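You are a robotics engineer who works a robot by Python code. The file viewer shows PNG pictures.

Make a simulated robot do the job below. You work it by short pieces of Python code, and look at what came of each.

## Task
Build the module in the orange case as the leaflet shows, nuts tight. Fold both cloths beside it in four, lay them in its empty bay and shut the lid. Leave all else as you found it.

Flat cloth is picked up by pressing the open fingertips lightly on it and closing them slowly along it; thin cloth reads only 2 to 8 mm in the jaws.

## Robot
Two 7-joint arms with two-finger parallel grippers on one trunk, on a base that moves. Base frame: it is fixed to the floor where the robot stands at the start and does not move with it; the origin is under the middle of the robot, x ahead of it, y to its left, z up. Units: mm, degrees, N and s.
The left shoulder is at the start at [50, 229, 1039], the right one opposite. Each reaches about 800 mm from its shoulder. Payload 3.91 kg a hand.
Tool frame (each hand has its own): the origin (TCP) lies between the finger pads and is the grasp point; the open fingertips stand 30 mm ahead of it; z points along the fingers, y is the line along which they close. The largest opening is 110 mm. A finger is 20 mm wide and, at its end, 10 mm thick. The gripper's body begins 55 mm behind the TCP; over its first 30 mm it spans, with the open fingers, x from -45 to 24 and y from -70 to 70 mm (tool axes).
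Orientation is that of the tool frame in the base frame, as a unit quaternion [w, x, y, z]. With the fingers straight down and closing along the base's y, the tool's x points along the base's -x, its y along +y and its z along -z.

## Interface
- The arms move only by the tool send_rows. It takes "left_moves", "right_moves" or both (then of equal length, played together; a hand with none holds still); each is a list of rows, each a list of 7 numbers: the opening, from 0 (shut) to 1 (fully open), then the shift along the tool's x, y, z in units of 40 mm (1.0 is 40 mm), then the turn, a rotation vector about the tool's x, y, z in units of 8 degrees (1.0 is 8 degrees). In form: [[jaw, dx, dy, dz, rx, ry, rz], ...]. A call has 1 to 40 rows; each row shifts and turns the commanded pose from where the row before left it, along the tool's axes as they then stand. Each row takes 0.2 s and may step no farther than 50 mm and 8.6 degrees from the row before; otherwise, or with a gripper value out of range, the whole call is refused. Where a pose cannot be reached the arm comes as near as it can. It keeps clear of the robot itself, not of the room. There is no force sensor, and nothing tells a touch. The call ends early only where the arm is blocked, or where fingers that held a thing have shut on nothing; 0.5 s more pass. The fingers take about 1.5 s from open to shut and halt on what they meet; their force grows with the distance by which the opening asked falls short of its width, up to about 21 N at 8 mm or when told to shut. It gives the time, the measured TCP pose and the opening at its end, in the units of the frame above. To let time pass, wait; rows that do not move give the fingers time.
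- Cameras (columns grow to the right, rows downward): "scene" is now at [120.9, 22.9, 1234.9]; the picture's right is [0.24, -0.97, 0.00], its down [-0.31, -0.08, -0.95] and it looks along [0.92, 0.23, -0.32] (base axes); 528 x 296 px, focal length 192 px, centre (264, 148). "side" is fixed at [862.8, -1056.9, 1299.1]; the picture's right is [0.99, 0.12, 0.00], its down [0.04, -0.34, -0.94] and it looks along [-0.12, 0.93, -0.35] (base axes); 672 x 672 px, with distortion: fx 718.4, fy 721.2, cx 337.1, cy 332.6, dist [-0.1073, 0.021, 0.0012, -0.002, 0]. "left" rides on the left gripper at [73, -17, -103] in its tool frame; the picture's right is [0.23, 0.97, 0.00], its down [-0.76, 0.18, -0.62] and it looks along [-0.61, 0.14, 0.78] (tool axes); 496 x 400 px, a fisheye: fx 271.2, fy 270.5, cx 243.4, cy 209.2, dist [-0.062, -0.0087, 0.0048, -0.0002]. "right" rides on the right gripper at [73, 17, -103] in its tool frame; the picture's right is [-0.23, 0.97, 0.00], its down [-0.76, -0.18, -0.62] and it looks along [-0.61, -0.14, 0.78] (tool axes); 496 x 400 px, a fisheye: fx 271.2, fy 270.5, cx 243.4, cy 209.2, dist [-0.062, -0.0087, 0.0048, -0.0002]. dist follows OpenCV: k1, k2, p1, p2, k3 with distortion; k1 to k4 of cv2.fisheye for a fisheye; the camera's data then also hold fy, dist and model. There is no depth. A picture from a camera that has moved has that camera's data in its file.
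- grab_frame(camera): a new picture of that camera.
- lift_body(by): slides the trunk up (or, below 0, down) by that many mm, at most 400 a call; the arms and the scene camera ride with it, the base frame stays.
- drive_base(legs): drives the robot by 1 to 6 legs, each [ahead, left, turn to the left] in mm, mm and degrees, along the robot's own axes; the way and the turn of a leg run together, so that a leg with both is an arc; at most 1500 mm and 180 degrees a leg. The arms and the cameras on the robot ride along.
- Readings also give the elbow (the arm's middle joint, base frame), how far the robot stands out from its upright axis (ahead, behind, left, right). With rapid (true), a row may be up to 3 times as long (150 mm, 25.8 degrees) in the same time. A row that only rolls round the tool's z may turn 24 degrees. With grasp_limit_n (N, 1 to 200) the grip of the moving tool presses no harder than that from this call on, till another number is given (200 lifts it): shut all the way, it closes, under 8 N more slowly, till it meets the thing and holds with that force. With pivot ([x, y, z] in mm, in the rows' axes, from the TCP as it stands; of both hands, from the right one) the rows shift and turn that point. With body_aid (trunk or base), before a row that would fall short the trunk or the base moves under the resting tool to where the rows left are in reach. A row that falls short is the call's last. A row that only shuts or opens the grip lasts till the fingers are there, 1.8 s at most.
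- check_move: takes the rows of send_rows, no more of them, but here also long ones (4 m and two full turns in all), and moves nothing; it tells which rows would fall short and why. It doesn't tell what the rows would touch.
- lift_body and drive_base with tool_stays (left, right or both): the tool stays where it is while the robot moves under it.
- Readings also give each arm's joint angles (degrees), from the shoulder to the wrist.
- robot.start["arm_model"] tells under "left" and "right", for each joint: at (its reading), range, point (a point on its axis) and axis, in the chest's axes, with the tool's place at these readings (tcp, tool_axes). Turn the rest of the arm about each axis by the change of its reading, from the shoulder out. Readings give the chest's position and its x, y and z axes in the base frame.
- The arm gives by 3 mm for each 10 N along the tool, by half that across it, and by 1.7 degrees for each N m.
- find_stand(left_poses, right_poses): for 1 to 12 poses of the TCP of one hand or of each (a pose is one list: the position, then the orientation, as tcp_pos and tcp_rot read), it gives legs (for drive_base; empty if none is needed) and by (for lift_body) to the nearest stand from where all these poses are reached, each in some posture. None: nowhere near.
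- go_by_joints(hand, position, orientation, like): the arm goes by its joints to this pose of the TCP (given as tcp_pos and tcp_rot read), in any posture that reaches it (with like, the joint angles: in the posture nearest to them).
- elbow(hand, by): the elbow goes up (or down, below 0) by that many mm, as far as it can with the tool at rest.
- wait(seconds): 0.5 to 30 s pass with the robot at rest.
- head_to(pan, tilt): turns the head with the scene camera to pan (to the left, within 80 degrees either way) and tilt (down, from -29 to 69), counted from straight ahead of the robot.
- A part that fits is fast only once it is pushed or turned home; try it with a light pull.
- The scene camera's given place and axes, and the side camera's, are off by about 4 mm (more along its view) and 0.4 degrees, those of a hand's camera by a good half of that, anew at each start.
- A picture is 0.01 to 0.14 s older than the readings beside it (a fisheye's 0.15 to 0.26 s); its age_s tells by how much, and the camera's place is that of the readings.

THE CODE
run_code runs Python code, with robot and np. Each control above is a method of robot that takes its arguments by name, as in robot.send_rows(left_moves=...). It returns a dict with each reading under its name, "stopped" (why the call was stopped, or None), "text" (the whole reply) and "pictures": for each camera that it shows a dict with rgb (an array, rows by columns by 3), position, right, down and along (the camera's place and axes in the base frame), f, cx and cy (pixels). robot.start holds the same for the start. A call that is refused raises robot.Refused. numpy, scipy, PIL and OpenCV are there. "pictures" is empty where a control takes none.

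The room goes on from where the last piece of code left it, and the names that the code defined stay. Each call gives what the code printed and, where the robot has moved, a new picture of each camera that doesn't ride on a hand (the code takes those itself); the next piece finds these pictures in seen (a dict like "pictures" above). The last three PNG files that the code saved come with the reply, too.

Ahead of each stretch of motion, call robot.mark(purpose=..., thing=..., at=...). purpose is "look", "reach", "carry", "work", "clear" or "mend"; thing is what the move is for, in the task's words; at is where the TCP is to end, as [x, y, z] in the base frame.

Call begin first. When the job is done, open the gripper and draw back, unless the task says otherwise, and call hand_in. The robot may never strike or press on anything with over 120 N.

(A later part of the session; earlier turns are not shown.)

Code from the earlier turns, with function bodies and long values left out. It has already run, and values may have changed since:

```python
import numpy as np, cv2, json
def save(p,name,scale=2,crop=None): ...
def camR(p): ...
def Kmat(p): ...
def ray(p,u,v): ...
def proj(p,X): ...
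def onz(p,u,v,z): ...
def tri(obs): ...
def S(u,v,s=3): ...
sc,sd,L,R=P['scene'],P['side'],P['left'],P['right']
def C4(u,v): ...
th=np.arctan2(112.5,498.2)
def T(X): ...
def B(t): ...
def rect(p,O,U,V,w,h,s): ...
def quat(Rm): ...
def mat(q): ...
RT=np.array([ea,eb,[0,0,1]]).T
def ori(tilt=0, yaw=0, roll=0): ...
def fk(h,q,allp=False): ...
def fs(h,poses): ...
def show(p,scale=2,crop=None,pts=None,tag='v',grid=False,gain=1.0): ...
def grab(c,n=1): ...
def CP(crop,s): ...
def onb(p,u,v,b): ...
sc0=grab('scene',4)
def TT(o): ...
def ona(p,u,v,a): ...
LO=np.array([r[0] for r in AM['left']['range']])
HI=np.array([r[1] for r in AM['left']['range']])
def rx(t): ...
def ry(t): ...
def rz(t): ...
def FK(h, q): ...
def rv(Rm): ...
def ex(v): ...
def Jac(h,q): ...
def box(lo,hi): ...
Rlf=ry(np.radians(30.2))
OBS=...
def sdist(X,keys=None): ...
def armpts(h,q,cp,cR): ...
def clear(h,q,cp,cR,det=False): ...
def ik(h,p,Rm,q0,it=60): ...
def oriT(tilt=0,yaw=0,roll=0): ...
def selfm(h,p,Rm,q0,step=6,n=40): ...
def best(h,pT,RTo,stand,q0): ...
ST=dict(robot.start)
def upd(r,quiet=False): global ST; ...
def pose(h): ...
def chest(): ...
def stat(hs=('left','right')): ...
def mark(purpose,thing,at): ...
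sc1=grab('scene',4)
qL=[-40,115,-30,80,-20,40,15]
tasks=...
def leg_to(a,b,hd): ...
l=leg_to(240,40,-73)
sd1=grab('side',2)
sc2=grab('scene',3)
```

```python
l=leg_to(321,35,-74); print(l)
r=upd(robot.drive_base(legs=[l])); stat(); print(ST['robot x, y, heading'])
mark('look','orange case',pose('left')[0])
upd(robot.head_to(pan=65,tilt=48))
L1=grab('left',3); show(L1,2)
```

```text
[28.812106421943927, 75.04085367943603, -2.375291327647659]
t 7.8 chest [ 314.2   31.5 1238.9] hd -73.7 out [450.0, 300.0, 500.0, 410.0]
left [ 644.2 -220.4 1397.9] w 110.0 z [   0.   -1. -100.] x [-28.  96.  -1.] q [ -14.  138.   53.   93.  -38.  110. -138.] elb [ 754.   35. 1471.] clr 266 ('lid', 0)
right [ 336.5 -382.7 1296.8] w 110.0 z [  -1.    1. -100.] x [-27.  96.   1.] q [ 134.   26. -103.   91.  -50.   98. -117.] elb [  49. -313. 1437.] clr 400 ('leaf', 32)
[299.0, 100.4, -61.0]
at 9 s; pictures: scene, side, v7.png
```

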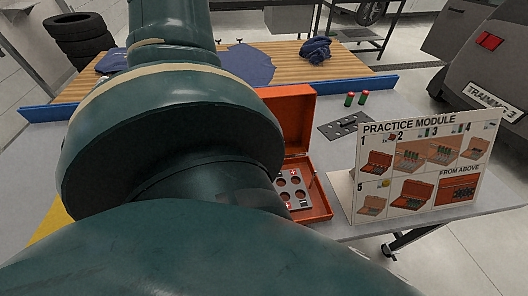

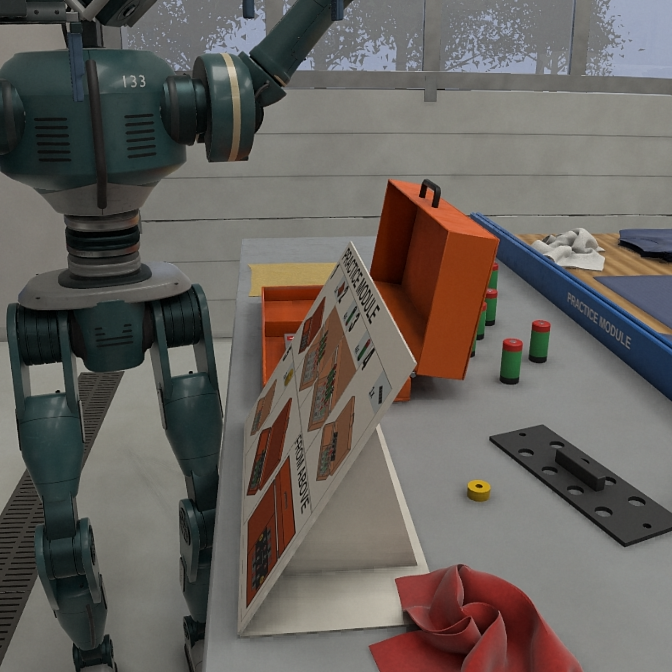

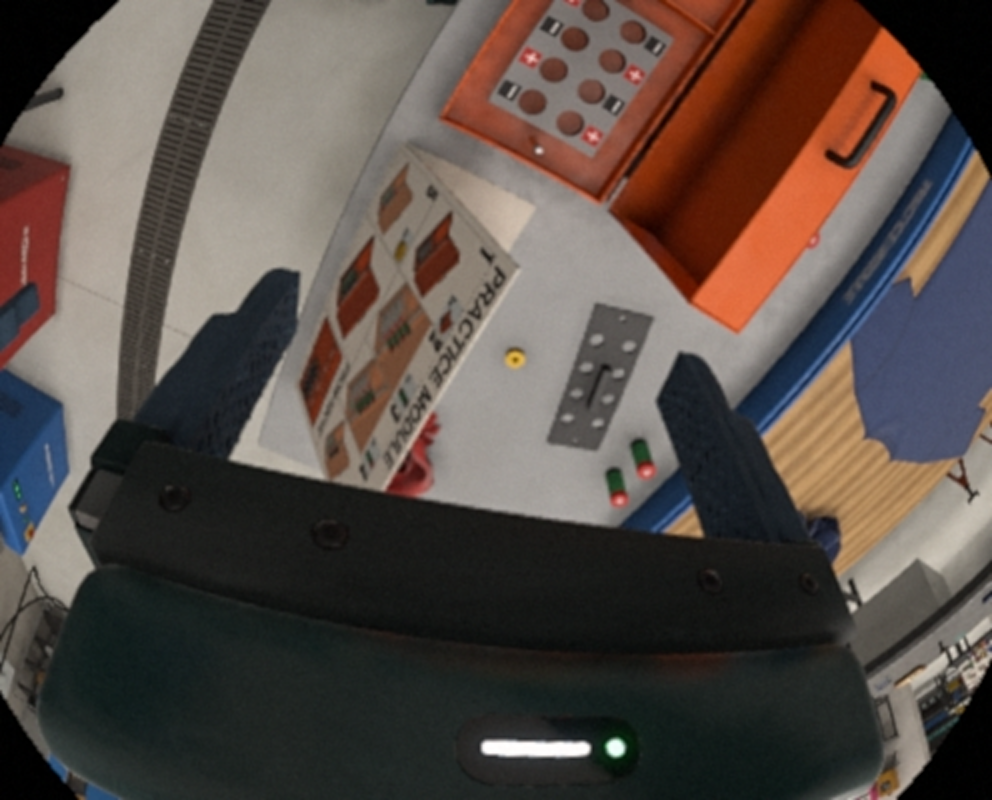

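```python
from scipy.spatial.transform import Slerp
CMD={h:pose(h) for h in('left','right')}; JAW={'left':1.0,'right':1.0}
def dense(h,wps,blend=40,start=None):
    # wps: list of (pos,R or None,jaw mm or None); rounded corners
    p0,R0=start or CMD[h]; j0=JAW[h]*110; Ps=[np.array(p0,float)]; Rs=[R0]; Js=[j0]
    for w in wps:
        Ps.append(np.array(w[0],float) if w[0] is not None else Ps[-1]); Rs.append(w[1] if len(w)>1 and w[1] is not None else Rs[-1]); Js.append(w[2] if len(w)>2 and w[2] is not None else Js[-1])
    n=len(Ps)-1
    def at(s):
        i=min(int(s),n-1); t=s-i
        return Ps[i]*(1-t)+Ps[i+1]*t, Rs[i]@ex(rv(Rs[i].T@Rs[i+1])*t), Js[i]*(1-t)+Js[i+1]*t
    out=[]
    Ls=[max(np.linalg.norm(Ps[i+1]-Ps[i]),1e-6) for i in range(n)]
    bl=list(blend) if np.ndim(blend) else [blend]*n
    for s in np.linspace(0,n,n*120+1):
        p,Rm,j=at(s); k=int(round(s))
        if 0<k<n and bl[k-1]>0:
            d=min(bl[k-1],Ls[k-1]/2,Ls[k]/2); s0=k-d/Ls[k-1]; s1=k+d/Ls[k]
            if s0<s<s1 and d>1:
                t=.5*(s-s0)/(k-s0) if s<k else .5+.5*(s-k)/(s1-k)
                p=(1-t)**2*at(s0)[0]+2*t*(1-t)*Ps[k]+t*t*at(s1)[0]
        out.append((p,Rm,j))
    return out
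def cost_(D,v,w):
    c=[0]
    for (p,Rm,j),(p2,R2,j2) in zip(D,D[1:]):
        dp=np.linalg.norm(p2-p); r=np.degrees(rv(Rm.T@R2)); lim=w
        if dp<1e-6 and np.linalg.norm(r[:2])<1e-4: lim=w*2.6
        c.append(c[-1]+max(dp/v,np.linalg.norm(r)/lim,1e-9))
    return np.array(c)
def nrows(c,ease): return max(1,int(np.ceil(c[-1]+(1.2 if ease and c[-1]>1 else 0)-1e-6)))
def sample(D,c,N,ease):
    sp=np.ones(N)
    if ease and N>=3: sp[0]=.5; sp[-1]=.35
    u=np.cumsum(sp)/sp.sum()*c[-1]; out=[]
    for x in u:
        i=min(np.searchsorted(c,x),len(c)-1); i=max(i,1); t=(x-c[i-1])/(c[i]-c[i-1])
        out.append((D[i-1][0]*(1-t)+D[i][0]*t,D[i-1][1]@ex(rv(D[i-1][1].T@D[i][1])*t),D[i-1][2]*(1-t)+D[i][2]*t))
    return out
def torows(h,S_):
    p,Rm=CMD[h]; rows=[]
    for p2,R2,j in S_:
        d=Rm.T@(p2-p)/40; r=np.degrees(rv(Rm.T@R2))/8
        d[np.abs(d)<1e-5]=0; r[np.abs(r)<1e-4]=0
        rows.append([float(np.clip(j/110,0,1))]+[float(x) for x in np.r_[d,r]]); p,Rm=p2,R2
    return rows
def plan(left=None,right=None,v=42,w=8.0,blend=40,ease=True,hold=0):
    W={h:x for h,x in(('left',left),('right',right)) if x}
    D={h:dense(h,x,blend) for h,x in W.items()}; C={h:cost_(D[h],v,w) for h in W}
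    N=max(nrows(C[h],ease) for h in W)
    S_={h:sample(D[h],C[h],N,ease) for h in W}
    for h in S_: S_[h]+= [S_[h][-1]]*hold
    return S_
def simq(h,S_,q0=None):
    cp,cR=chest(); q=np.array(ST[h+'_joint angles'] if q0 is None else q0,float); out=[]
    for p,Rm,j in S_:
        q,e=ik(h,cR.T@(p-cp),cR.T@Rm,q); out.append((q,e))
    return out
def preview(S_,every=3):
    cp,cR=chest()
    for h in S_:
        Q=simq(h,S_[h]); print(h,len(Q),'rows')
        for i,(q,e) in enumerate(Q):
            if i%every==every-1 or i==len(Q)-1:
                c=clear(h,q,cp,cR,True); print('  ',i,S_[h][i][0].round(),q.round(),'err',round(e,1),'clr',round(c[0]),c[1:],'elb',(FK(h,q)[2][3]@cR.T+cp).round())
    N=len(next(iter(S_.values())))
    if N<=40: print(robot.check_move(**{h+'_moves':torows(h,S_[h]) for h in S_})['text'])
LOG=[]
def run(S_,**kw):
    N=len(next(iter(S_.values())))
    for i in range(0,N,40):
        part={h:S_[h][i:i+40] for h in S_}; q0={h:list(ST[h+'_joint angles']) for h in S_}; ch=chest()
        r=upd(robot.send_rows(**{h+'_moves':torows(h,part[h]) for h in part},**kw))
        for h in part:
            CMD[h]=part[h][-1][:2]; JAW[h]=part[h][-1][2]/110
            LOG.append((h,q0[h],part[h],list(ST[h+'_joint angles']),ch,chest()))
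            p,Rm=pose(h); e=p-CMD[h][0]; er=np.degrees(np.linalg.norm(rv(CMD[h][1].T@Rm)))
            if np.linalg.norm(e)>1.5 or er>0.8: print(h,'off by',e,round(er,1),'deg')
        if r.get('stopped'):
            for h in part: CMD[h]=pose(h)
            return r
    return r
def go(left=None,right=None,kw={},**k): return run(plan(left,right,**k),**kw)
S_=plan(left=[([900,-110,1300],oriT(0,50,180)),([1070,-40,1170],oriT(0,0,180),70)])
preview(S_)
```

```text
left 15 rows
   2 [ 731. -183. 1365.] [  -8.  124.   45.   98.  -48.  113. -166.] err 0.0 clr 246 ('handle', 3) elb [ 797.   79. 1422.]
   5 [ 836. -138. 1325.] [   1.  106.   40.  111.  -62.  113. -166.] err 108.1 clr 174 ('handle', 5) elb [ 835.  117. 1335.]
   8 [ 930.  -97. 1277.] [  20.  101.   15.  120.  -74.  113. -166.] err 223.2 clr 149 ('handle', 5) elb [ 839.  136. 1304.]
   11 [1009.  -65. 1217.] [  44.   99.  -21.   77.   91. -115. -106.] err 0.0 clr 134 ('handle', 5) elb [ 839.  149. 1282.]
   14 [1070.  -40. 1170.] [  42.   96.  -24.   62.   85. -108. -138.] err 0.0 clr 115 ('handle', 5) elb [ 844.  136. 1268.]
left hand would fall short: row 4, 5, 6, 7, 8, 9, 10, 11, 12, 13, 14, 15 (row 4: joint 6, 7 at its end (1 is at the shoulder); short by 16.0 mm and 3.0 degrees; another posture of the arm reaches the last pose; with body_aid the robot looks for a place from which the rows are in reach)
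at 9 s; pictures: scene, side
```

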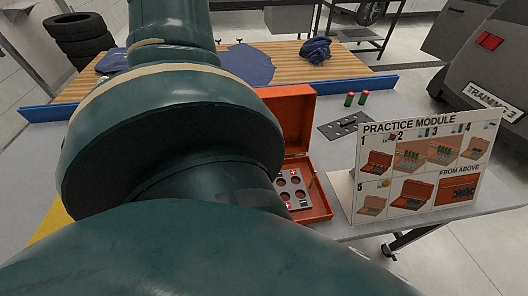

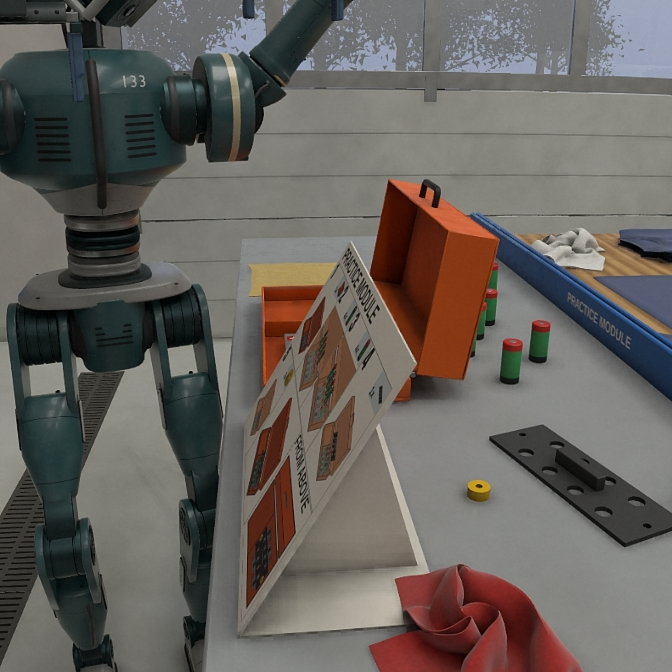

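```python
def postures(h,p,Rm,q0,step=12):
    cp,cR=chest(); return selfm(h,cR.T@(np.array(p)-cp),cR.T@Rm,q0,step=step,n=20)
def jpath(h,q1,q0=None):
    cp,cR=chest(); q0=np.array(ST[h+'_joint angles'] if q0 is None else q0)
    return [((FK(h,q0+(q1-q0)*t)[0]@cR.T+cp).round(),round(clear(h,q0+(q1-q0)*t,cp,cR))) for t in np.linspace(0,1,7)]
cp,cR=chest()
pA=[1070,-40,1190]; RA=oriT(0,0,180)
for q in postures('left',pA,RA,[-40,115,-30,60,0,90,0]):
    D=dense('left',[([1080,-86,1000],None),([1080,-86,893],None)],start=(np.array(pA,float),RA)); c=cost_(D,40,8); S_=sample(D,c,10,True)
    Q=simq('left',S_,q); print(q.round(),'->',Q[-1][0].round(),round(Q[-1][1],1),clear('left',Q[-1][0],cp,cR,True))
```

```text
[-37. 146. -69.  60.  24.  77.  -3.] -> [-65. 114.  -5.  51. -26.  47.  27.] 35.0 (np.float64(48.80182174719366), 'handle', 10)
[-32. 144. -64.  60.  16.  75.   1.] -> [-63. 115.  -7.  52. -26.  47.  27.] 85.4 (np.float64(52.53958558436163), 'handle', 10)
[-28. 142. -59.  60.   7.  75.   6.] -> [-64. 102.  19.  53. -59.  53.  40.] 39.1 (np.float64(43.21854164014415), 'handle', 9)
[-23. 140. -55.  60.  -1.  74.  10.] -> [-61.  93.  31.  54. -81.  58.  51.] 13.0 (np.float64(39.679201498209835), 'handle', 9)
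[-19. 137. -50.  60. -10.  75.  15.] -> [-66. 109.   6.  51. -38.  50.  32.] 28.6 (np.float64(44.24391463623617), 'handle', 10)
[-14. 134. -46.  60. -19.  76.  19.] -> [-65. 109.   5.  51. -39.  50.  32.] 31.7 (np.float64(45.2401807738609), 'handle', 10)
[-10. 131. -41.  60. -27.  78.  24.] -> [-66. 109.   5.  51. -39.  50.  32.] 30.3 (np.float64(44.79715919506344), 'handle', 10)
[ -5. 128. -37.  60. -36.  80.  27.] -> [-61. 117. -16.  56. -16.  43.  23.] 42.6 (np.float64(47.520096686815236), 'handle', 10)
[ -1. 124. -33.  60. -44.  83.  31.] -> [-61. 111.  -5.  53. -33.  47.  32.] 83.3 (np.float64(50.16150249499168), 'handle', 10)
[  3. 120. -28.  60. -52.  86.  34.] -> [-61. 122. -27.  56.  -2.  40.  19.] 41.8 (np.float64(63.34558712352576), 'handle', 10)
[  8. 116. -24.  60. -61.  90.  37.] -> [-65. 113.  -5.  51. -26.  47.  27.] 35.9 (np.float64(49.06344643639099), 'handle', 10)
[ 12. 111. -20.  60. -69.  95.  39.] -> [  14.   70.  -11.   50. -107.   80.   39.] 0.0 (np.float64(-38.47377249822094), 'handle', 8)
[ 16. 107. -15.  60. -77.  99.  40.] -> [ 18.  74. -25.  50. -98.  76.  40.] 0.0 (np.float64(-25.204857688424582), 'handle', 8)
[ 21. 102. -11.  60. -85. 104.  41.] -> [ 23.  76. -35.  50. -93.  74.  40.] 0.0 (np.float64(-17.246430423819703), 'handle', 8)
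[ 25.  98.  -7.  60. -93. 109.  41.] -> [ 27.  78. -42.  50. -89.  72.  40.] 0.0 (np.float64(-12.805735899210639), 'handle', 8)
[  29.   93.   -3.   60. -101.  114.   41.] -> [ 28.  78. -44.  50. -89.  72.  40.] 0.0 (np.float64(-11.438617926435057), 'handle', 8)
at 9 s; pictures: none, as the robot has not moved
```

```python
qA=[q for q in postures('left',pA,RA,[-40,115,-30,60,0,90,0]) if abs(q[0]+19)<2][0]
print(jpath('left',qA))
def goj(h,p,Rm,like):
    q0=list(ST[h+'_joint angles'])
    r=upd(robot.go_by_joints(hand=h,position=[float(x) for x in B(p)],orientation=[float(x) for x in quat(RT@Rm)],like=[float(x) for x in like]))
    CMD[h]=(np.array(p,float),Rm); return r
mark('reach','cell',[1080,-86,893])
goj('left',pA,RA,qA); stat(['left'])
L2=grab('left',4); show(L2,2.5,grid=20)
```

```text
[(array([ 645., -218., 1398.]), 267), (array([ 701., -247., 1355.]), 267), (array([ 769., -257., 1309.]), 267), (array([ 846., -243., 1262.]), 214), (array([ 927., -202., 1221.]), 192), (array([1004., -132., 1194.]), 164), (array([1070.,  -40., 1190.]), 175)]
t 13.0 chest [ 314.    31.4 1238.9] hd -73.7 out [450.0, 300.0, 810.0, 420.0]
left [1070.5  -39.5 1190.2] w 110.0 z [  -0.    0. -100.] x [100.   0.  -0.] q [-17. 136. -49.  60. -13.  75.  16.] elb [ 786.   37. 1438.] clr 175 ('handle', 20)
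at 13 s; pictures: scene, side, v8.png
```

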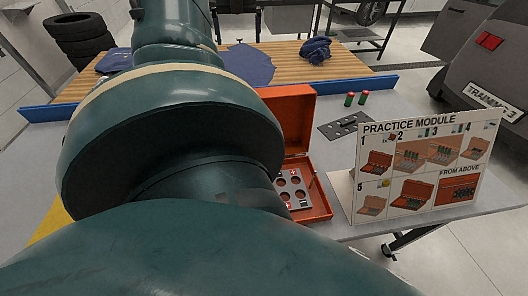

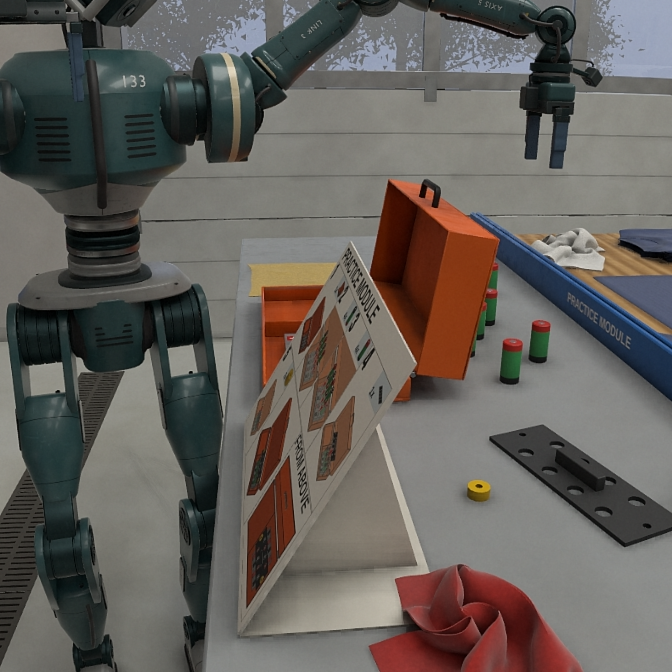

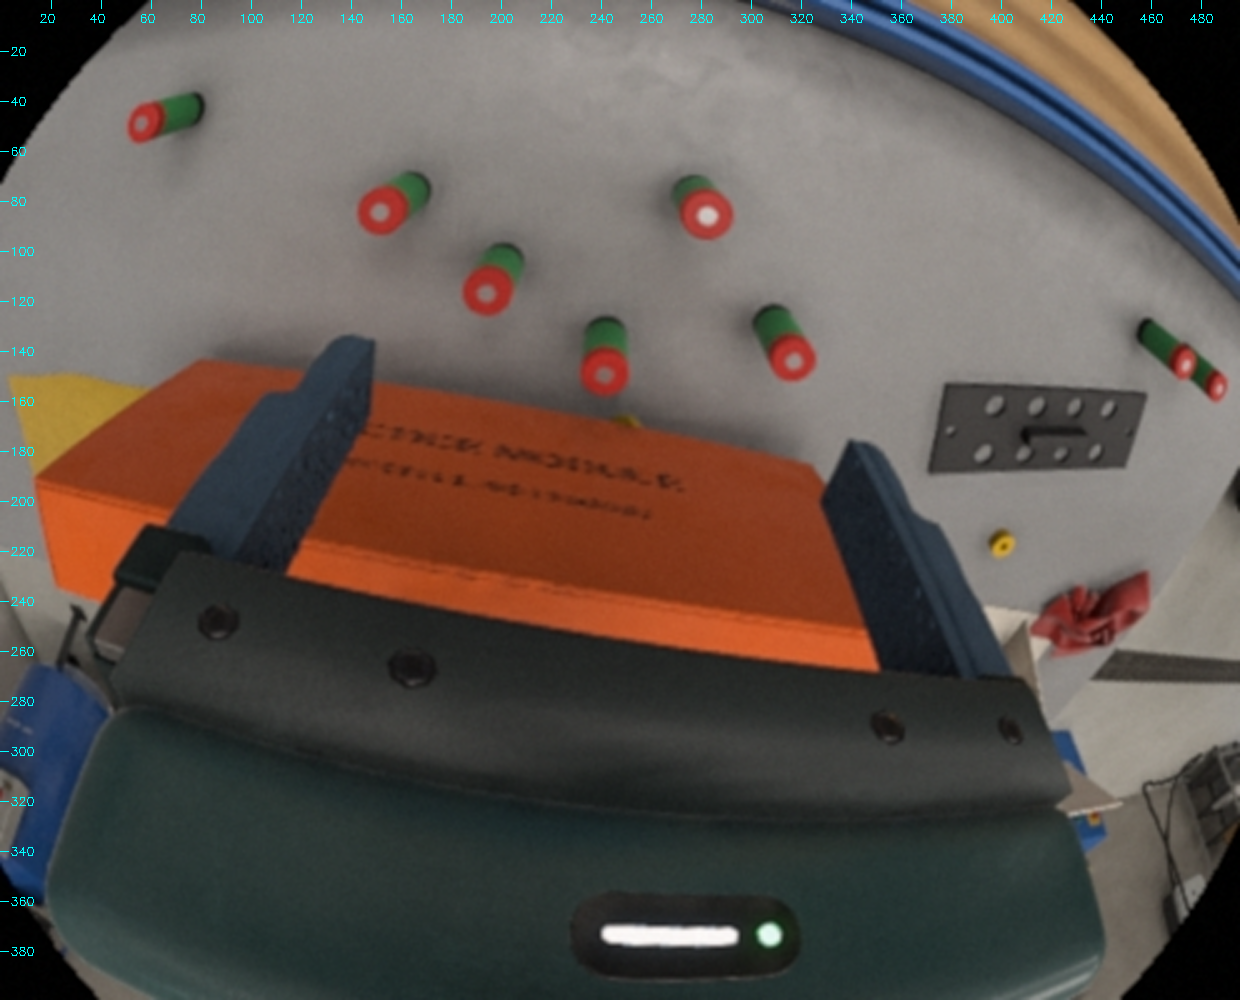

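```python
def redblobs(p,minA=25):
    im=p['rgb'].astype(int); r,g,b=im[...,0],im[...,1],im[...,2]
    m=((r>g+55)&(r>b+55)&(abs(g-b)<22)).astype(np.uint8)
    cs_,_=cv2.findContours(m,cv2.RETR_EXTERNAL,cv2.CHAIN_APPROX_NONE); out=[]
    for c in cs_:
        if cv2.contourArea(c)>minA:
            M=cv2.moments(c); out.append((M['m10']/M['m00'],M['m01']/M['m00'],M['m00']))
    return out
for u,v,A in redblobs(L2): print(round(u,1),round(v,1),A,T(onz(L2,u,v,882)))
c25=CP((0,0),2.5)
for n,l,s in [('c1',(794,361),(1171,728)),('c2',(707,216),(1285,652)),('c3',(380,212),(1080,523))]:
    print(n,TT([(L2,*c25(*l)),(sd,*C4(*s))]))
print('nut1',TT([(L2,*c25(1003,547)),(sd,*C4(1036,1303))]))
print('nut2',T(onz(L2,*c25(625,428),828)))
print('lid',TT([(L2,*c25(812,465)),(sd,*C4(975,880))]), T(onz(L2,*c25(203,360),851)))
show(L2,10,(200,125,300,195),grid=10)
sd1=grab('side',2); show(sd1,5,(440,0,640,180),grid=20,gain=1.3,pts=proj(sd1,[B([1070.5,-39.5,1190.2]),B([1070.5,-39.5+55,1160.2]),B([1070.5,-39.5-55,1160.2]),B([1070.5,-39.5,1380.2])]))
```

```text
435.3 246.4 533.0 [ 817.5 -670.7  882. ]
486.4 154.2 55.0 [1134.3 -646.8  882. ]
472.8 144.7 76.0 [1130.6 -567.2  882. ]
241.5 148.3 270.0 [951.1 -64.  882. ]
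316.6 143.0 249.0 [ 993.4 -185.   882. ]
194.6 116.1 281.5 [992.7  22.5 882. ]
282.2 85.4 300.5 [1074.   -99.3  882. ]
152.6 83.9 275.5 [1038.    99.9  882. ]
57.6 48.5 161.0 [1103.7  305.2  882. ]
c1 (array([ 994.4, -184.3,  888.6]), [0.1, 0.1])
c2 (array([1074.5,  -99. ,  888.2]), [0.4, 0.4])
c3 (array([1040.7,   98.1,  888.3]), [2.4, 2.4])
nut1 (array([ 850.2, -509.7,  835.3]), [1.6, 1.6])
nut2 [880.6 -96.6 828. ]
lid (array([ 899. , -246.6,  854.1]), [0.2, 0.2]) [892.2 261.5 851. ]
at 13 s; pictures: v9.png, v10.png
```

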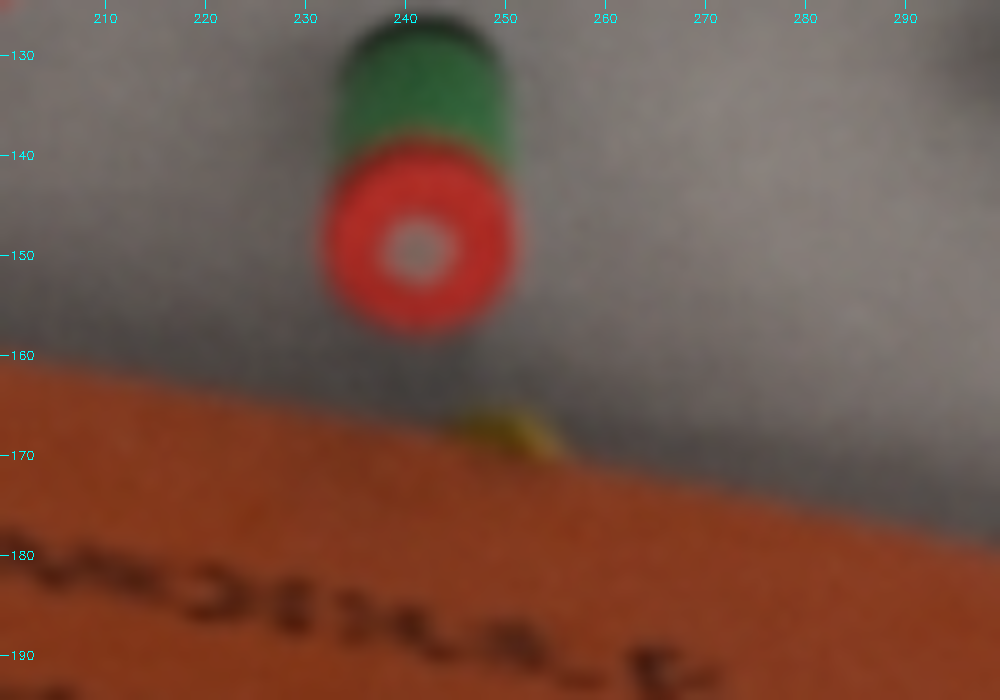

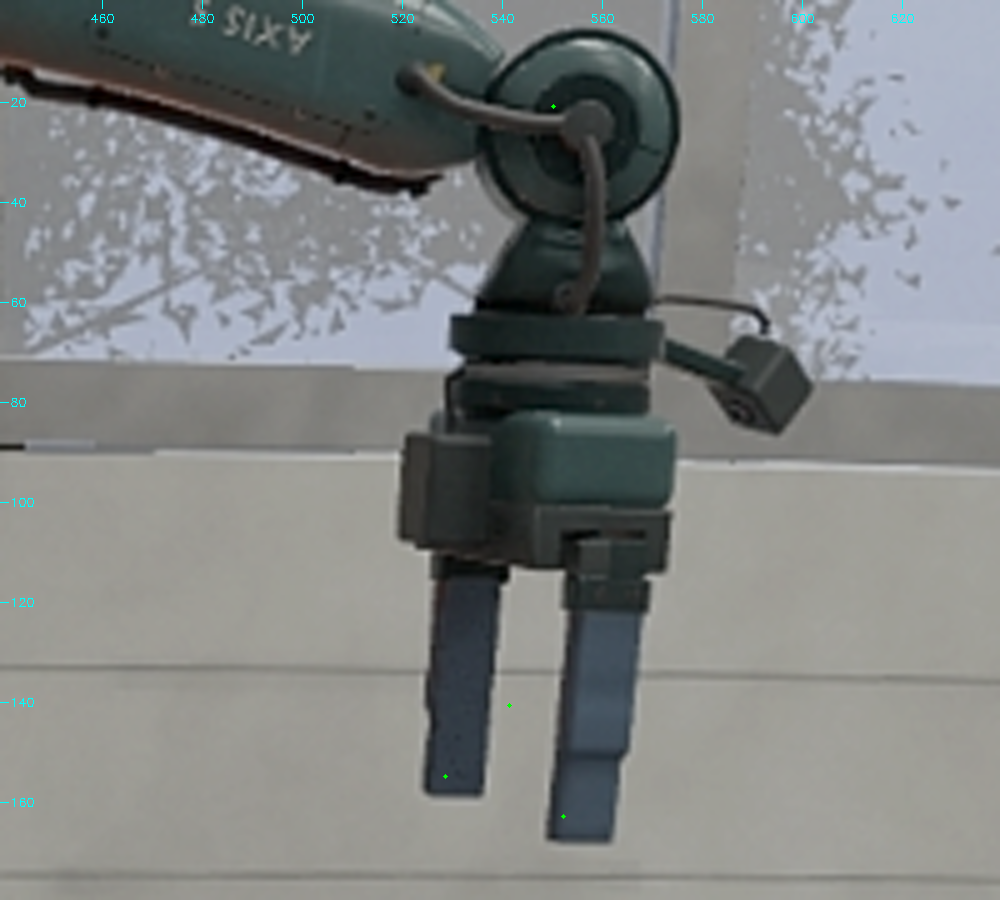

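```python
S_=plan(left=[([1074,-99,1030],RA,62)])
cp,cR=chest()
print([ (q.round(),round(e,1)) for q,e in simq('left',S_)][-1])
run(S_); stat(['left'])
L3=grab('left',4); show(L3,2.5,grid=20)
for u,v,A in redblobs(L3): print(round(u,1),round(v,1),A,T(onz(L3,u,v,888)))
```

```text
Traceback (most recent call last):
  File "code22", line 4, in <module>
    print([ (q.round(),round(e,1)) for q,e in simq('left',S_)][-1])
                                              ~~~~^^^^^^^^^^^
  File "code18", line 57, in simq
    for p,Rm,j in S_:
        ^^^^^^
ValueError: too many values to unpack (expected 3)
at 13 s; pictures: none, as the robot has not moved
```

```python
print([ (q.round(),round(e,1)) for q,e in simq('left',S_['left'])][-1])
run(S_); stat(['left'])
L3=grab('left',4); show(L3,2.5,grid=20)
for u,v,A in redblobs(L3): print(round(u,1),round(v,1),A,T(onz(L3,u,v,888)))
```

```text
(array([-41., 127., -32.,  61., -12.,  58.,  22.]), np.float64(0.0))
t 14.7 chest [ 314.1   31.6 1239.2] hd -73.7 out [450.0, 300.0, 800.0, 420.0]
left [1074.3  -99.4 1029.9] w 61.9 z [  -0.    0. -100.] x [100.   0.  -0.] q [-40. 127. -32.  61. -12.  58.  21.] elb [ 828.   -8. 1364.] clr 86 ('lid', 20)
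446.0 285.9 527.5 [ 840.6 -640.6  888. ]
191.5 202.2 547.0 [953.9 -66.2 888. ]
291.5 194.2 97.0 [ 990.6 -174.2  888. ]
122.9 159.3 568.5 [995.7  18.2 888. ]
67.5 117.2 482.0 [1040.6   93.3  888. ]
244.9 109.2 860.0 [1074.1 -100.8  888. ]
at 15 s; pictures: scene, side, v11.png
```

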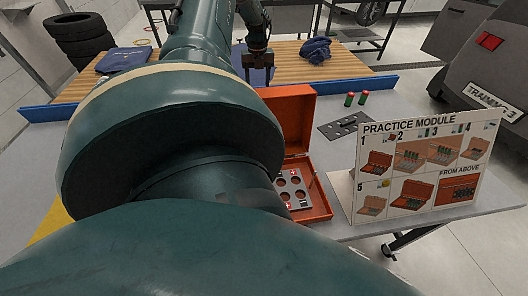

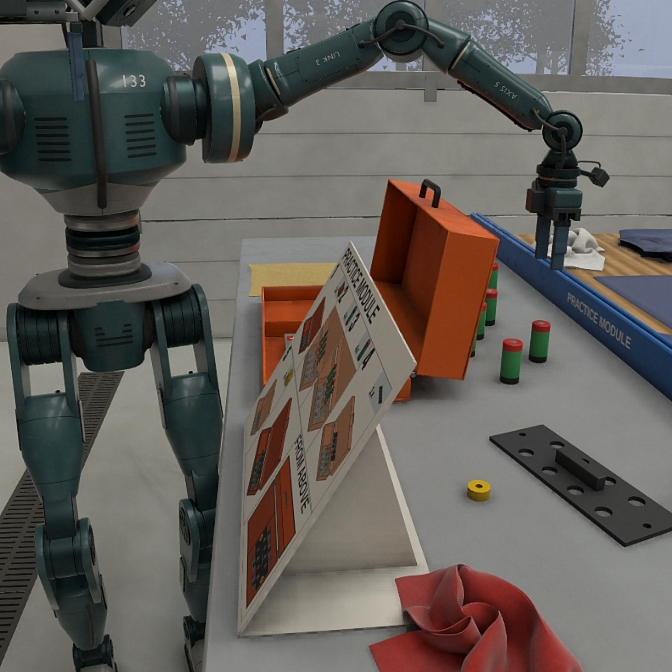

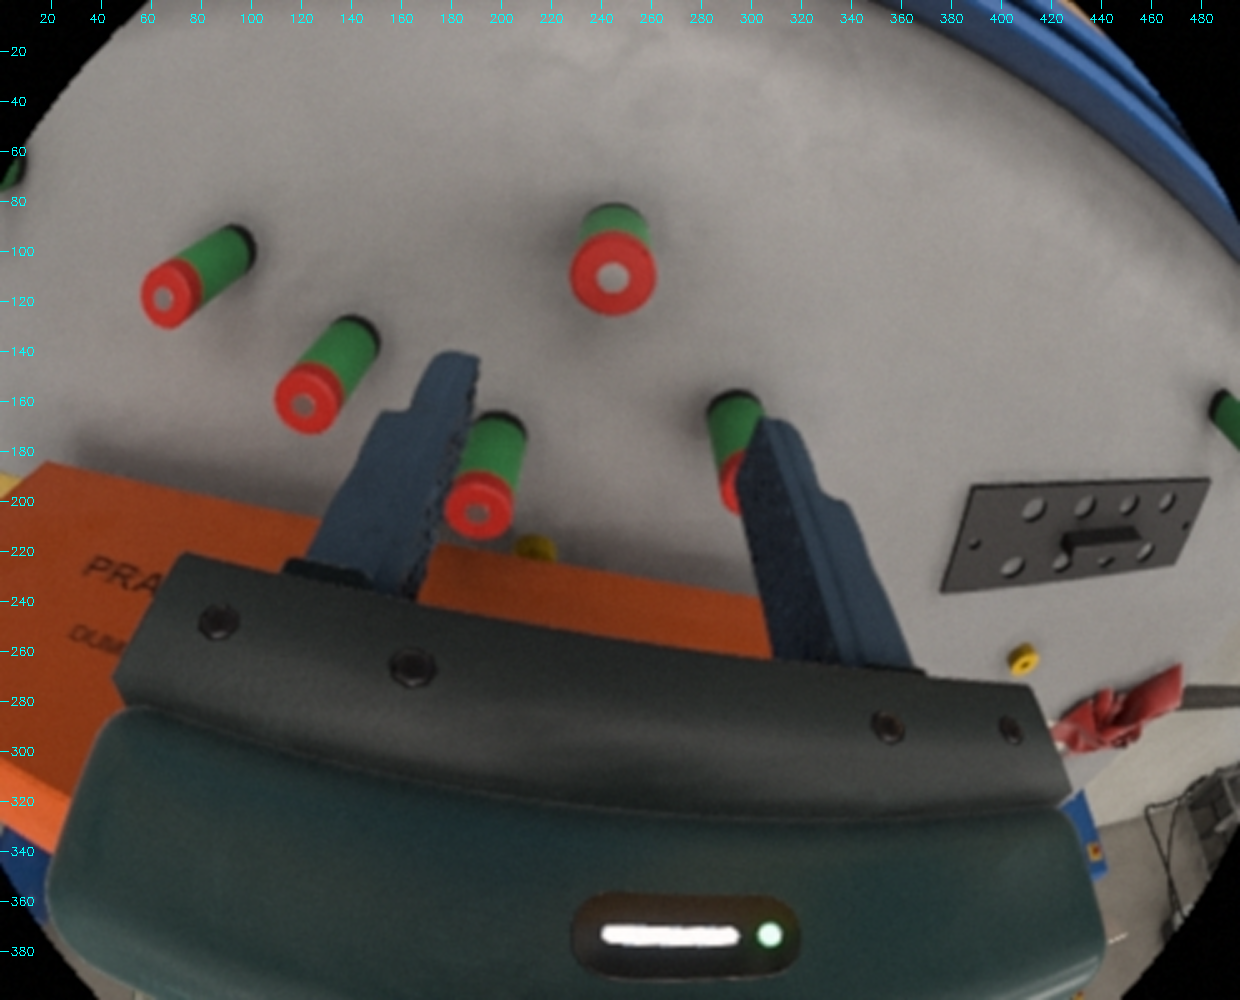

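```python
def button(p,u,v,r=7):
    im=p['rgb'].astype(float); x0,y0=int(u)-r,int(v)-r; w=im[y0:y0+2*r+1,x0:x0+2*r+1,1]
    yy,xx=np.mgrid[y0:y0+2*r+1,x0:x0+2*r+1]; m=(np.hypot(xx-u,yy-v)<=r)
    lo=np.percentile(w[m],20); hi=w[m].max(); ww=np.clip((w-lo)/(hi-lo)-.25,0,.5)*m
    return (ww*xx).sum()/ww.sum(),(ww*yy).sum()/ww.sum()
for n,a,b in [('c2',(707,216),(612,277)),('c3',(380,212),(164,298)),('c4',(486,293),(304,405)),('c5',(603,374),(477,513))]:
    ua=button(L2,*c25(*a),6); ub=button(L3,*c25(*b),8); print(n,np.round(ua,1),np.round(ub,1),TT([(L2,*ua),(L3,*ub)]))
print('nut1',TT([(L2,*c25(1003,547)),(L3,*c25(1025,664))]))
print('plate c',TT([(L2,*c25(945,383)),(L3,*c25(972,485))]),TT([(L2,*c25(928,472)),(L3,*c25(940,591))]))
def toolpts(h,pts):
    return np.array(ST[h+'_tcp_pos'])+np.array(pts,float)@mat(ST[h+'_tcp_rot']).T
w=ST['left_width']/2
pts=toolpts('left',[[x,y,z] for x in(-10,10) for y in(-w,w) for z in(30,0,-30)])
show(L3,6,(130,120,350,260),grid=10,pts=proj(L3,pts),gain=1.3)
```

```text
c2 [282.6  85.9] [244.9 110.5] (array([1073.4, -100.2,  886.9]), [1.3, 1.3])
c3 [151.5  84.5] [ 64.8 119. ] (array([1036.9,  100.7,  884.1]), [0.5, 0.5])
c4 [194.1 117. ] [121.1 161.6] (array([991.2,  22.3, 884.9]), [0.9, 0.9])
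c5 [241.4 149.6] [190.6 205. ] (array([951.6, -64.7, 889.5]), [1.2, 1.2])
nut1 (array([ 860.6, -496.5,  848.6]), [0.6, 0.6])
plate c (array([ 999.7, -335.6,  843.7]), [0.5, 0.5]) (array([ 913.2, -366.1,  839.1]), [0.5, 0.5])
at 15 s; pictures: v12.png
```

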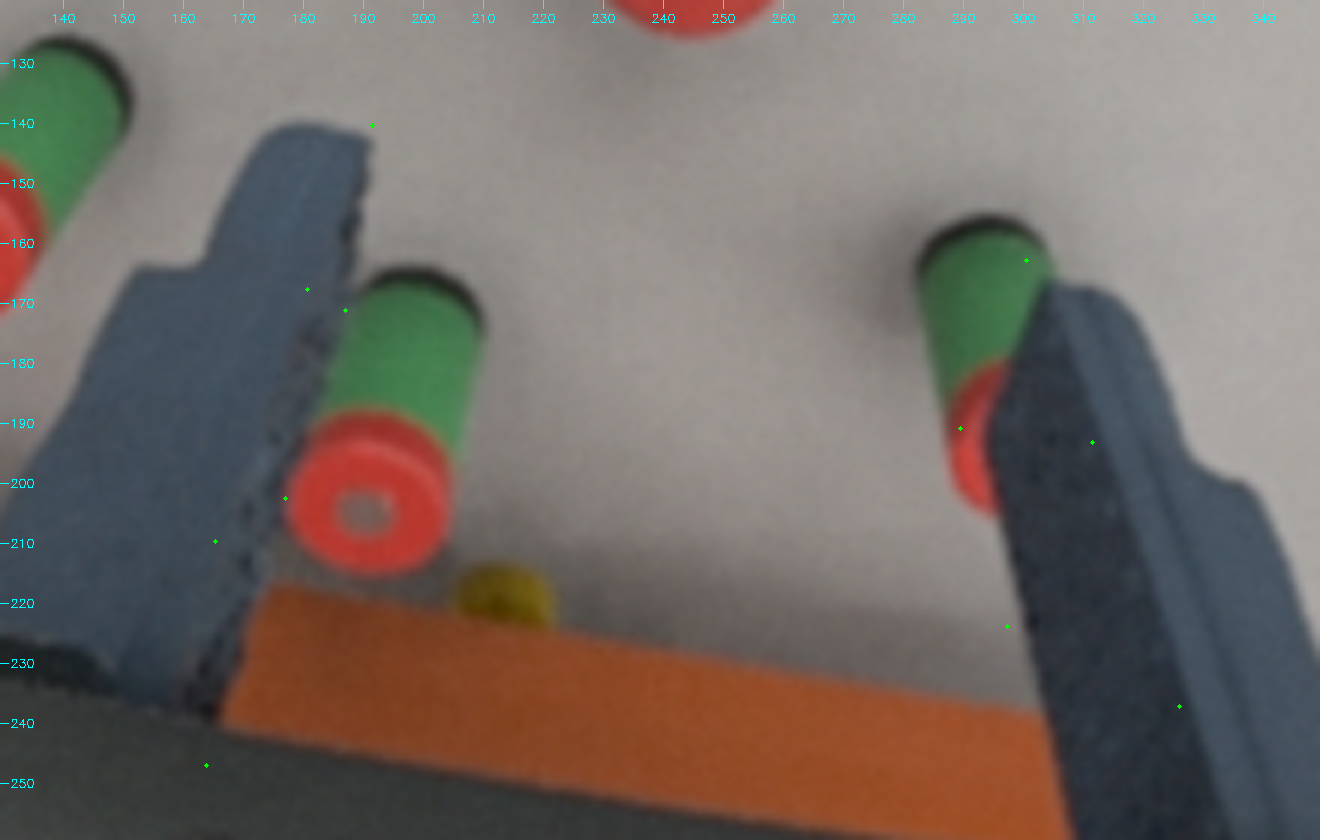

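```python
def chk(S_):
    return robot.check_move(**{h+'_moves':torows(h,S_[h][:40]) for h in S_})['text']
S_=plan(left=[([1073.5,-100.5,893],RA,56)],v=32)
preview(S_,2)
```

```text
left 6 rows
   1 [1074.  -99.  988.] [-48. 125. -27.  59. -11.  54.  21.] err 0.0 clr 84 ('lid', 21) elb [ 836.  -11. 1339.]
   3 [1074. -100.  931.] [-61. 122. -17.  55. -10.  50.  21.] err 0.0 clr 63 ('handle', 10) elb [ 846.  -18. 1299.]
   5 [1074. -100.  893.] [-61. 126. -28.  58.   2.  37.  17.] err 13.6 clr 70 ('handle', 10) elb [ 839.  -36. 1309.]
left hand would fall short: row 6 (row 6: joint 1 at its end (1 is at the shoulder); short by 11.0 mm and 0.0 degrees; another posture of the arm reaches the last pose; with body_aid the robot looks for a place from which the rows are in reach)
at 15 s; pictures: scene, side
```

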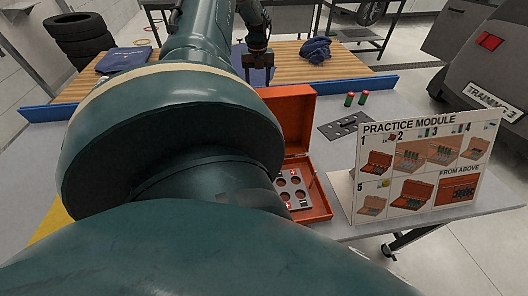

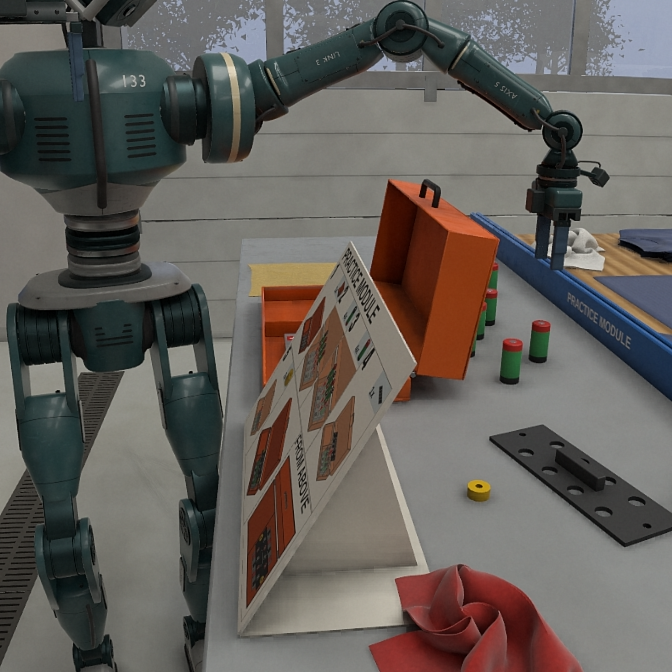

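```python
MARG=2.0
def ik(h,p,Rm,q0,it=80):
    q=np.array(q0,float); lo=LO+MARG; hi=HI-MARG
    for i in range(it):
        J,pp,RR=Jac(h,q); e=np.r_[p-pp,rv(Rm@RR.T)*200]
        n=np.linalg.norm(e)
        if n<0.05: break
        if n>15 and i<50: e*=(15 if n<100 else 60)/n
        free=np.ones(7); fix=np.zeros(7)
        for k in range(3):
            Jf=J*free; dq=np.degrees(Jf.T@np.linalg.solve(Jf@Jf.T+25*np.eye(6),e-J@np.radians(fix)))+fix
            bad=(((q+dq<lo)&(dq<0))|((q+dq>hi)&(dq>0)))&(free>0)
            if not bad.any(): break
            free[bad]=0; fix[bad]=(np.clip(q+dq,lo,hi)-q)[bad]
        q=np.clip(q+dq,lo,hi)
    return q,n
def simpath(h,wps,q0,stand=None,N=14,blend=40):
    if stand: cp=np.array([stand[0],stand[1],stand[3]],float); cR=rz(np.radians(stand[2]))
    else: cp,cR=chest()
    q=np.array(q0,float); p,Rm=FK(h,q)[:2]; st=(p@cR.T+cp,cR@Rm)
    D=dense(h,wps,blend,start=st); c=cost_(D,40,8); worst=(999,); emax=0
    for p,Rm,j in sample(D,c,max(nrows(c,True),3),True):
        q,e=ik(h,cR.T@(p-cp),cR.T@Rm,q); emax=max(emax,e); cl=clear(h,q,cp,cR,True)
        if cl[0]<worst[0]: worst=(round(cl[0]),)+cl[1:]
    return q,round(emax,1),worst
def say(r): return f"{r[0].round()} e{r[1]} {r[2]}"
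q0=ST['left_joint angles']
for t in [0,4,8,12]:
    wp=[([1073.5-8*np.tan(np.radians(t)),-100.5,893],oriT(t,0,180),56)]
    print(t,say(simpath('left',wp,q0)),chk(plan(left=wp,v=32))[:90])
HOLE={f'{r}{i+1}':np.array([a,-22-50*i]) for r,a in(('B',724),('F',674)) for i in range(4)}
CELL=dict(c1=(993,-184),c2=(1073.5,-100),c3=(1037,100),c4=(992,22),c5=(951,-65),c6=(1103,303))
def topq(stand,p=(1000,-20,1190)):
    cp=np.array([stand[0],stand[1],stand[3]],float); cR=rz(np.radians(stand[2]))
    qs=selfm('left',cR.T@(np.array(p)-cp),cR.T@RA,[-19,137,-50,70,-10,75,15],step=10,n=10)
    return min(qs,key=lambda q:abs(q[4]+10))
for stand in [(314,31,-73.7,1239),(318,31,-84,1239),(318,31,-92,1239),(318,60,-88,1260)]:
    qt=topq(stand); print(stand,qt.round())
    for c,t in [('c1',-10),('c2',0),('c3',0),('c4',-12),('c5',-28),('c6',15)]:
        a,b=CELL[c]; Rm=oriT(t,0,180); s=np.tan(np.radians(t))
        print('  ',c,say(simpath('left',[([a-s*60,b,1100],Rm),([a-s*60,b,950],Rm),([a,b,893],Rm)],qt,stand)))
    for hh in ['B1','B4','F1','F4']:
        a,b=HOLE[hh]; print('  ',hh,say(simpath('left',[([800,-110,1190],RA),([a,b,1050],RA),([a,b,897],RA)],qt,stand)))
```

```text
0 [-64. 117.  -9.  53. -22.  45.  28.] e49.9 (47, 'handle', 10) left hand would fall short: row 6 (row 6: joint 1 at its end (1 is at the shoulder); short
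4 [-64. 111.   3.  58. -41.  45.  37.] e3.6 (33, 'handle', 10) every row is in reach
8 [-64. 122. -16.  62. -15.  34.  26.] e0.0 (36, 'handle', 10) every row is in reach
12 [-63. 125. -20.  67. -13.  27.  27.] e0.0 (31, 'lid', 13) every row is in reach
(314, 31, -73.7, 1239) [ -2. 145. -54.  85. -20.  66.  23.]
   c1 [-64. 131. -15.  59.  -5.  46.  29.] e42.5 (28, 'lid', 22)
   c2 [-64. 112.   1.  53. -36.  48.  33.] e52.5 (46, 'handle', 10)
   c3 [  3. 106. -75.  72. -29.  38.  12.] e0.0 (37, 'lid', 13)
   c4 [-17. 106. -49.  74. -31.  50.  21.] e0.0 (31, 'lid', 20)
   c5 [-59. 111.  -9.  65. -17.  66.  21.] e0.0 (11, 'lid', 20)
   c6 [  96.  114. -143.   38.  -46.   46.  -14.] e0.0 (16, 'lid', 12)
   B1 [ -37.  126.  -35.  141. -154.   24.  169.] e32.6 (14, 'lid', 56)
   B4 [ -53.  144.   -4.  124. -102.   18.  144.] e0.0 (26, 'lid', 54)
   F1 [ -31.  110.  -31.  142. -135.   39.  146.] e65.0 (36, 'lid', 57)
   F4 [ -57.  142.    6.  130. -113.   27.  159.] e0.0 (26, 'leaf', 47)
(318, 31, -84, 1239) [ 17. 145. -70.  87. -30.  69.  25.]
   c1 [-46. 104. -10.  65. -39.  55.  41.] e0.0 (27, 'lid', 13)
   c2 [ -9.  97. -46.  57. -47.  52.  33.] e0.0 (35, 'handle', 10)
   c3 [  46.  113. -119.   71.  -31.   39.    7.] e0.0 (36, 'lid', 13)
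   c4 [ 26. 109. -98.  76. -28.  48.  15.] e0.0 (31, 'lid', 20)
   c5 [  7. 101. -70.  69. -26.  66.  23.] e0.0 (11, 'lid', 20)
   c6 [ 106.  124. -144.   22.  -47.   54.  -25.] e0.0 (5, 'lid', 11)
   B1 [  30.  116. -100.  142. -139.   34.  134.] e42.9 (2, 'lid', 56)
   B4 [  -8.  100.  -34.  131. -113.   51.  130.] e0.0 (26, 'lid', 56)
   F1 [-17. 112. -63. 142.  20. -27. -13.] e78.0 (16, 'lid', 57)
   F4 [ -44.  103.   -0.  136. -120.   53.  146.] e14.0 (17, 'leaf', 47)
(318, 31, -92, 1239) [ 45. 145. -75.  85. -53.  81.  34.]
   c1 [ 33. 100. -84.  67. -47.  57.  42.] e0.0 (25, 'lid', 13)
   c2 [  51.  102. -110.   57.  -43.   51.   28.] e0.0 (34, 'handle', 10)
   c3 [  84.  132. -126.   67.  -66.   55.   18.] e0.0 (22, 'lid', 13)
   c4 [  73.  123. -125.   73.  -54.   59.   24.] e0.0 (15, 'handle', 11)
   c5 [  59.  107. -119.   68.  -33.   68.   22.] e0.0 (11, 'lid', 32)
   c6 [ 118.  129.  -41.    4. -154.   63.  -35.] e37.1 (-2, 'lid', 10)
   B1 [ -18.  119.  -80.  142.  157.   26. -152.] e111.6 (4, 'lid', 54)
   B4 [  50.  107.  -96.  134. -117.   51.  128.] e3.6 (26, 'lid', 54)
   F1 [ -64.  124.  -48.  142.  135.   40. -118.] e115.3 (3, 'lid', 54)
   F4 [  41.  101.  -88.  140. -124.   55.  143.] e29.6 (7, 'leaf', 47)
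(318, 60, -88, 1260) [ 13. 145. -75.  87. -24.  64.  22.]
   c1 [-58. 102.  -3.  60. -34.  54.  39.] e0.0 (27, 'lid', 13)
   c2 [-11.  93. -46.  52. -44.  51.  31.] e0.0 (35, 'handle', 10)
   c3 [  47.  110. -126.   69.  -20.   37.    3.] e0.0 (38, 'lid', 13)
   c4 [  24.  106. -102.   72.  -19.   46.   11.] e0.0 (31, 'lid', 20)
   c5 [  5.  98. -73.  65. -21.  65.  20.] e0.0 (11, 'lid', 20)
   c6 [ 110.  127. -145.   19.  -50.   53.  -24.] e0.0 (7, 'lid', 11)
   B1 [-54. 129. -43. 139. -27. -30.  50.] e37.0 (12, 'lid', 56)
   B4 [  -4.   97.  -41.  126. -114.   51.  131.] e0.0 (26, 'lid', 56)
   F1 [-45. 116. -41. 142.   1. -32.  16.] e70.6 (26, 'lid', 56)
   F4 [ -25.   85.  -15.  132. -122.   65.  136.] e4.8 (26, 'leaf', 47)
at 15 s; pictures: scene, side
```

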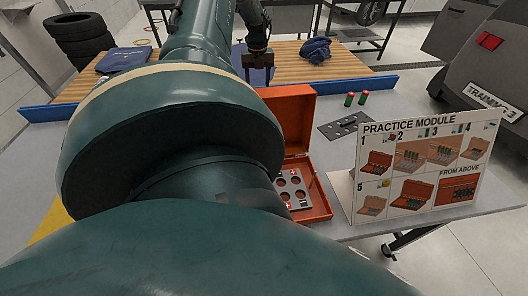

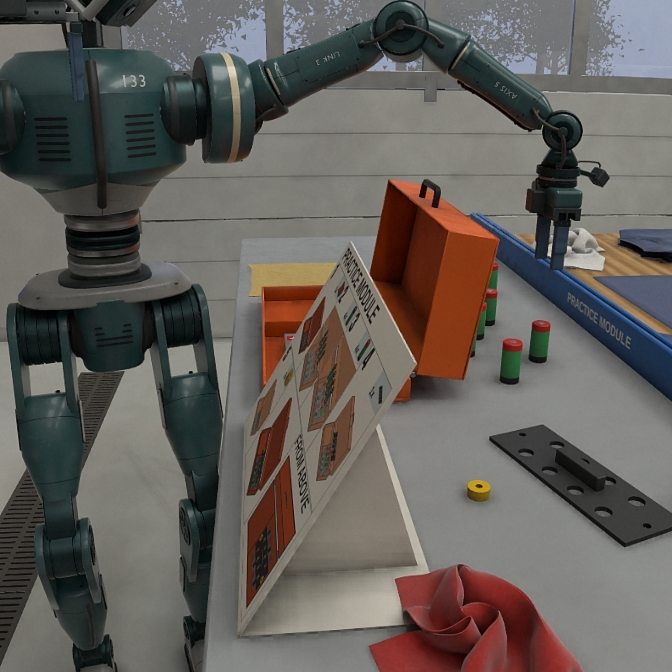

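```python
OBS['leaf']=(np.array([643,-505,953.]),Rlf,np.array([4,218,154.]))
Rg=oriT(7,0,180)
S_=plan(left=[([1071.3,-100.5,950],Rg,56),([1071.3,-100.5,893],Rg,56)],v=32)
print(chk(S_))
run(S_); stat(['left'])
L4=grab('left',4); show(L4,3,(80,20,420,300),grid=20)
```

```text
every row is in reach
t 16.3 chest [ 314.1   31.5 1239.2] hd -73.7 out [450.0, 300.0, 780.0, 420.0]
left [1071.7 -100.5  893.1] w 56.0 z [ 12.   0. -99.] x [99.  0. 12.] q [-64. 122. -16.  62. -13.  36.  24.] elb [ 846.  -26. 1291.] clr 36 ('handle', 10)
at 16 s; pictures: scene, side, v13.png
```

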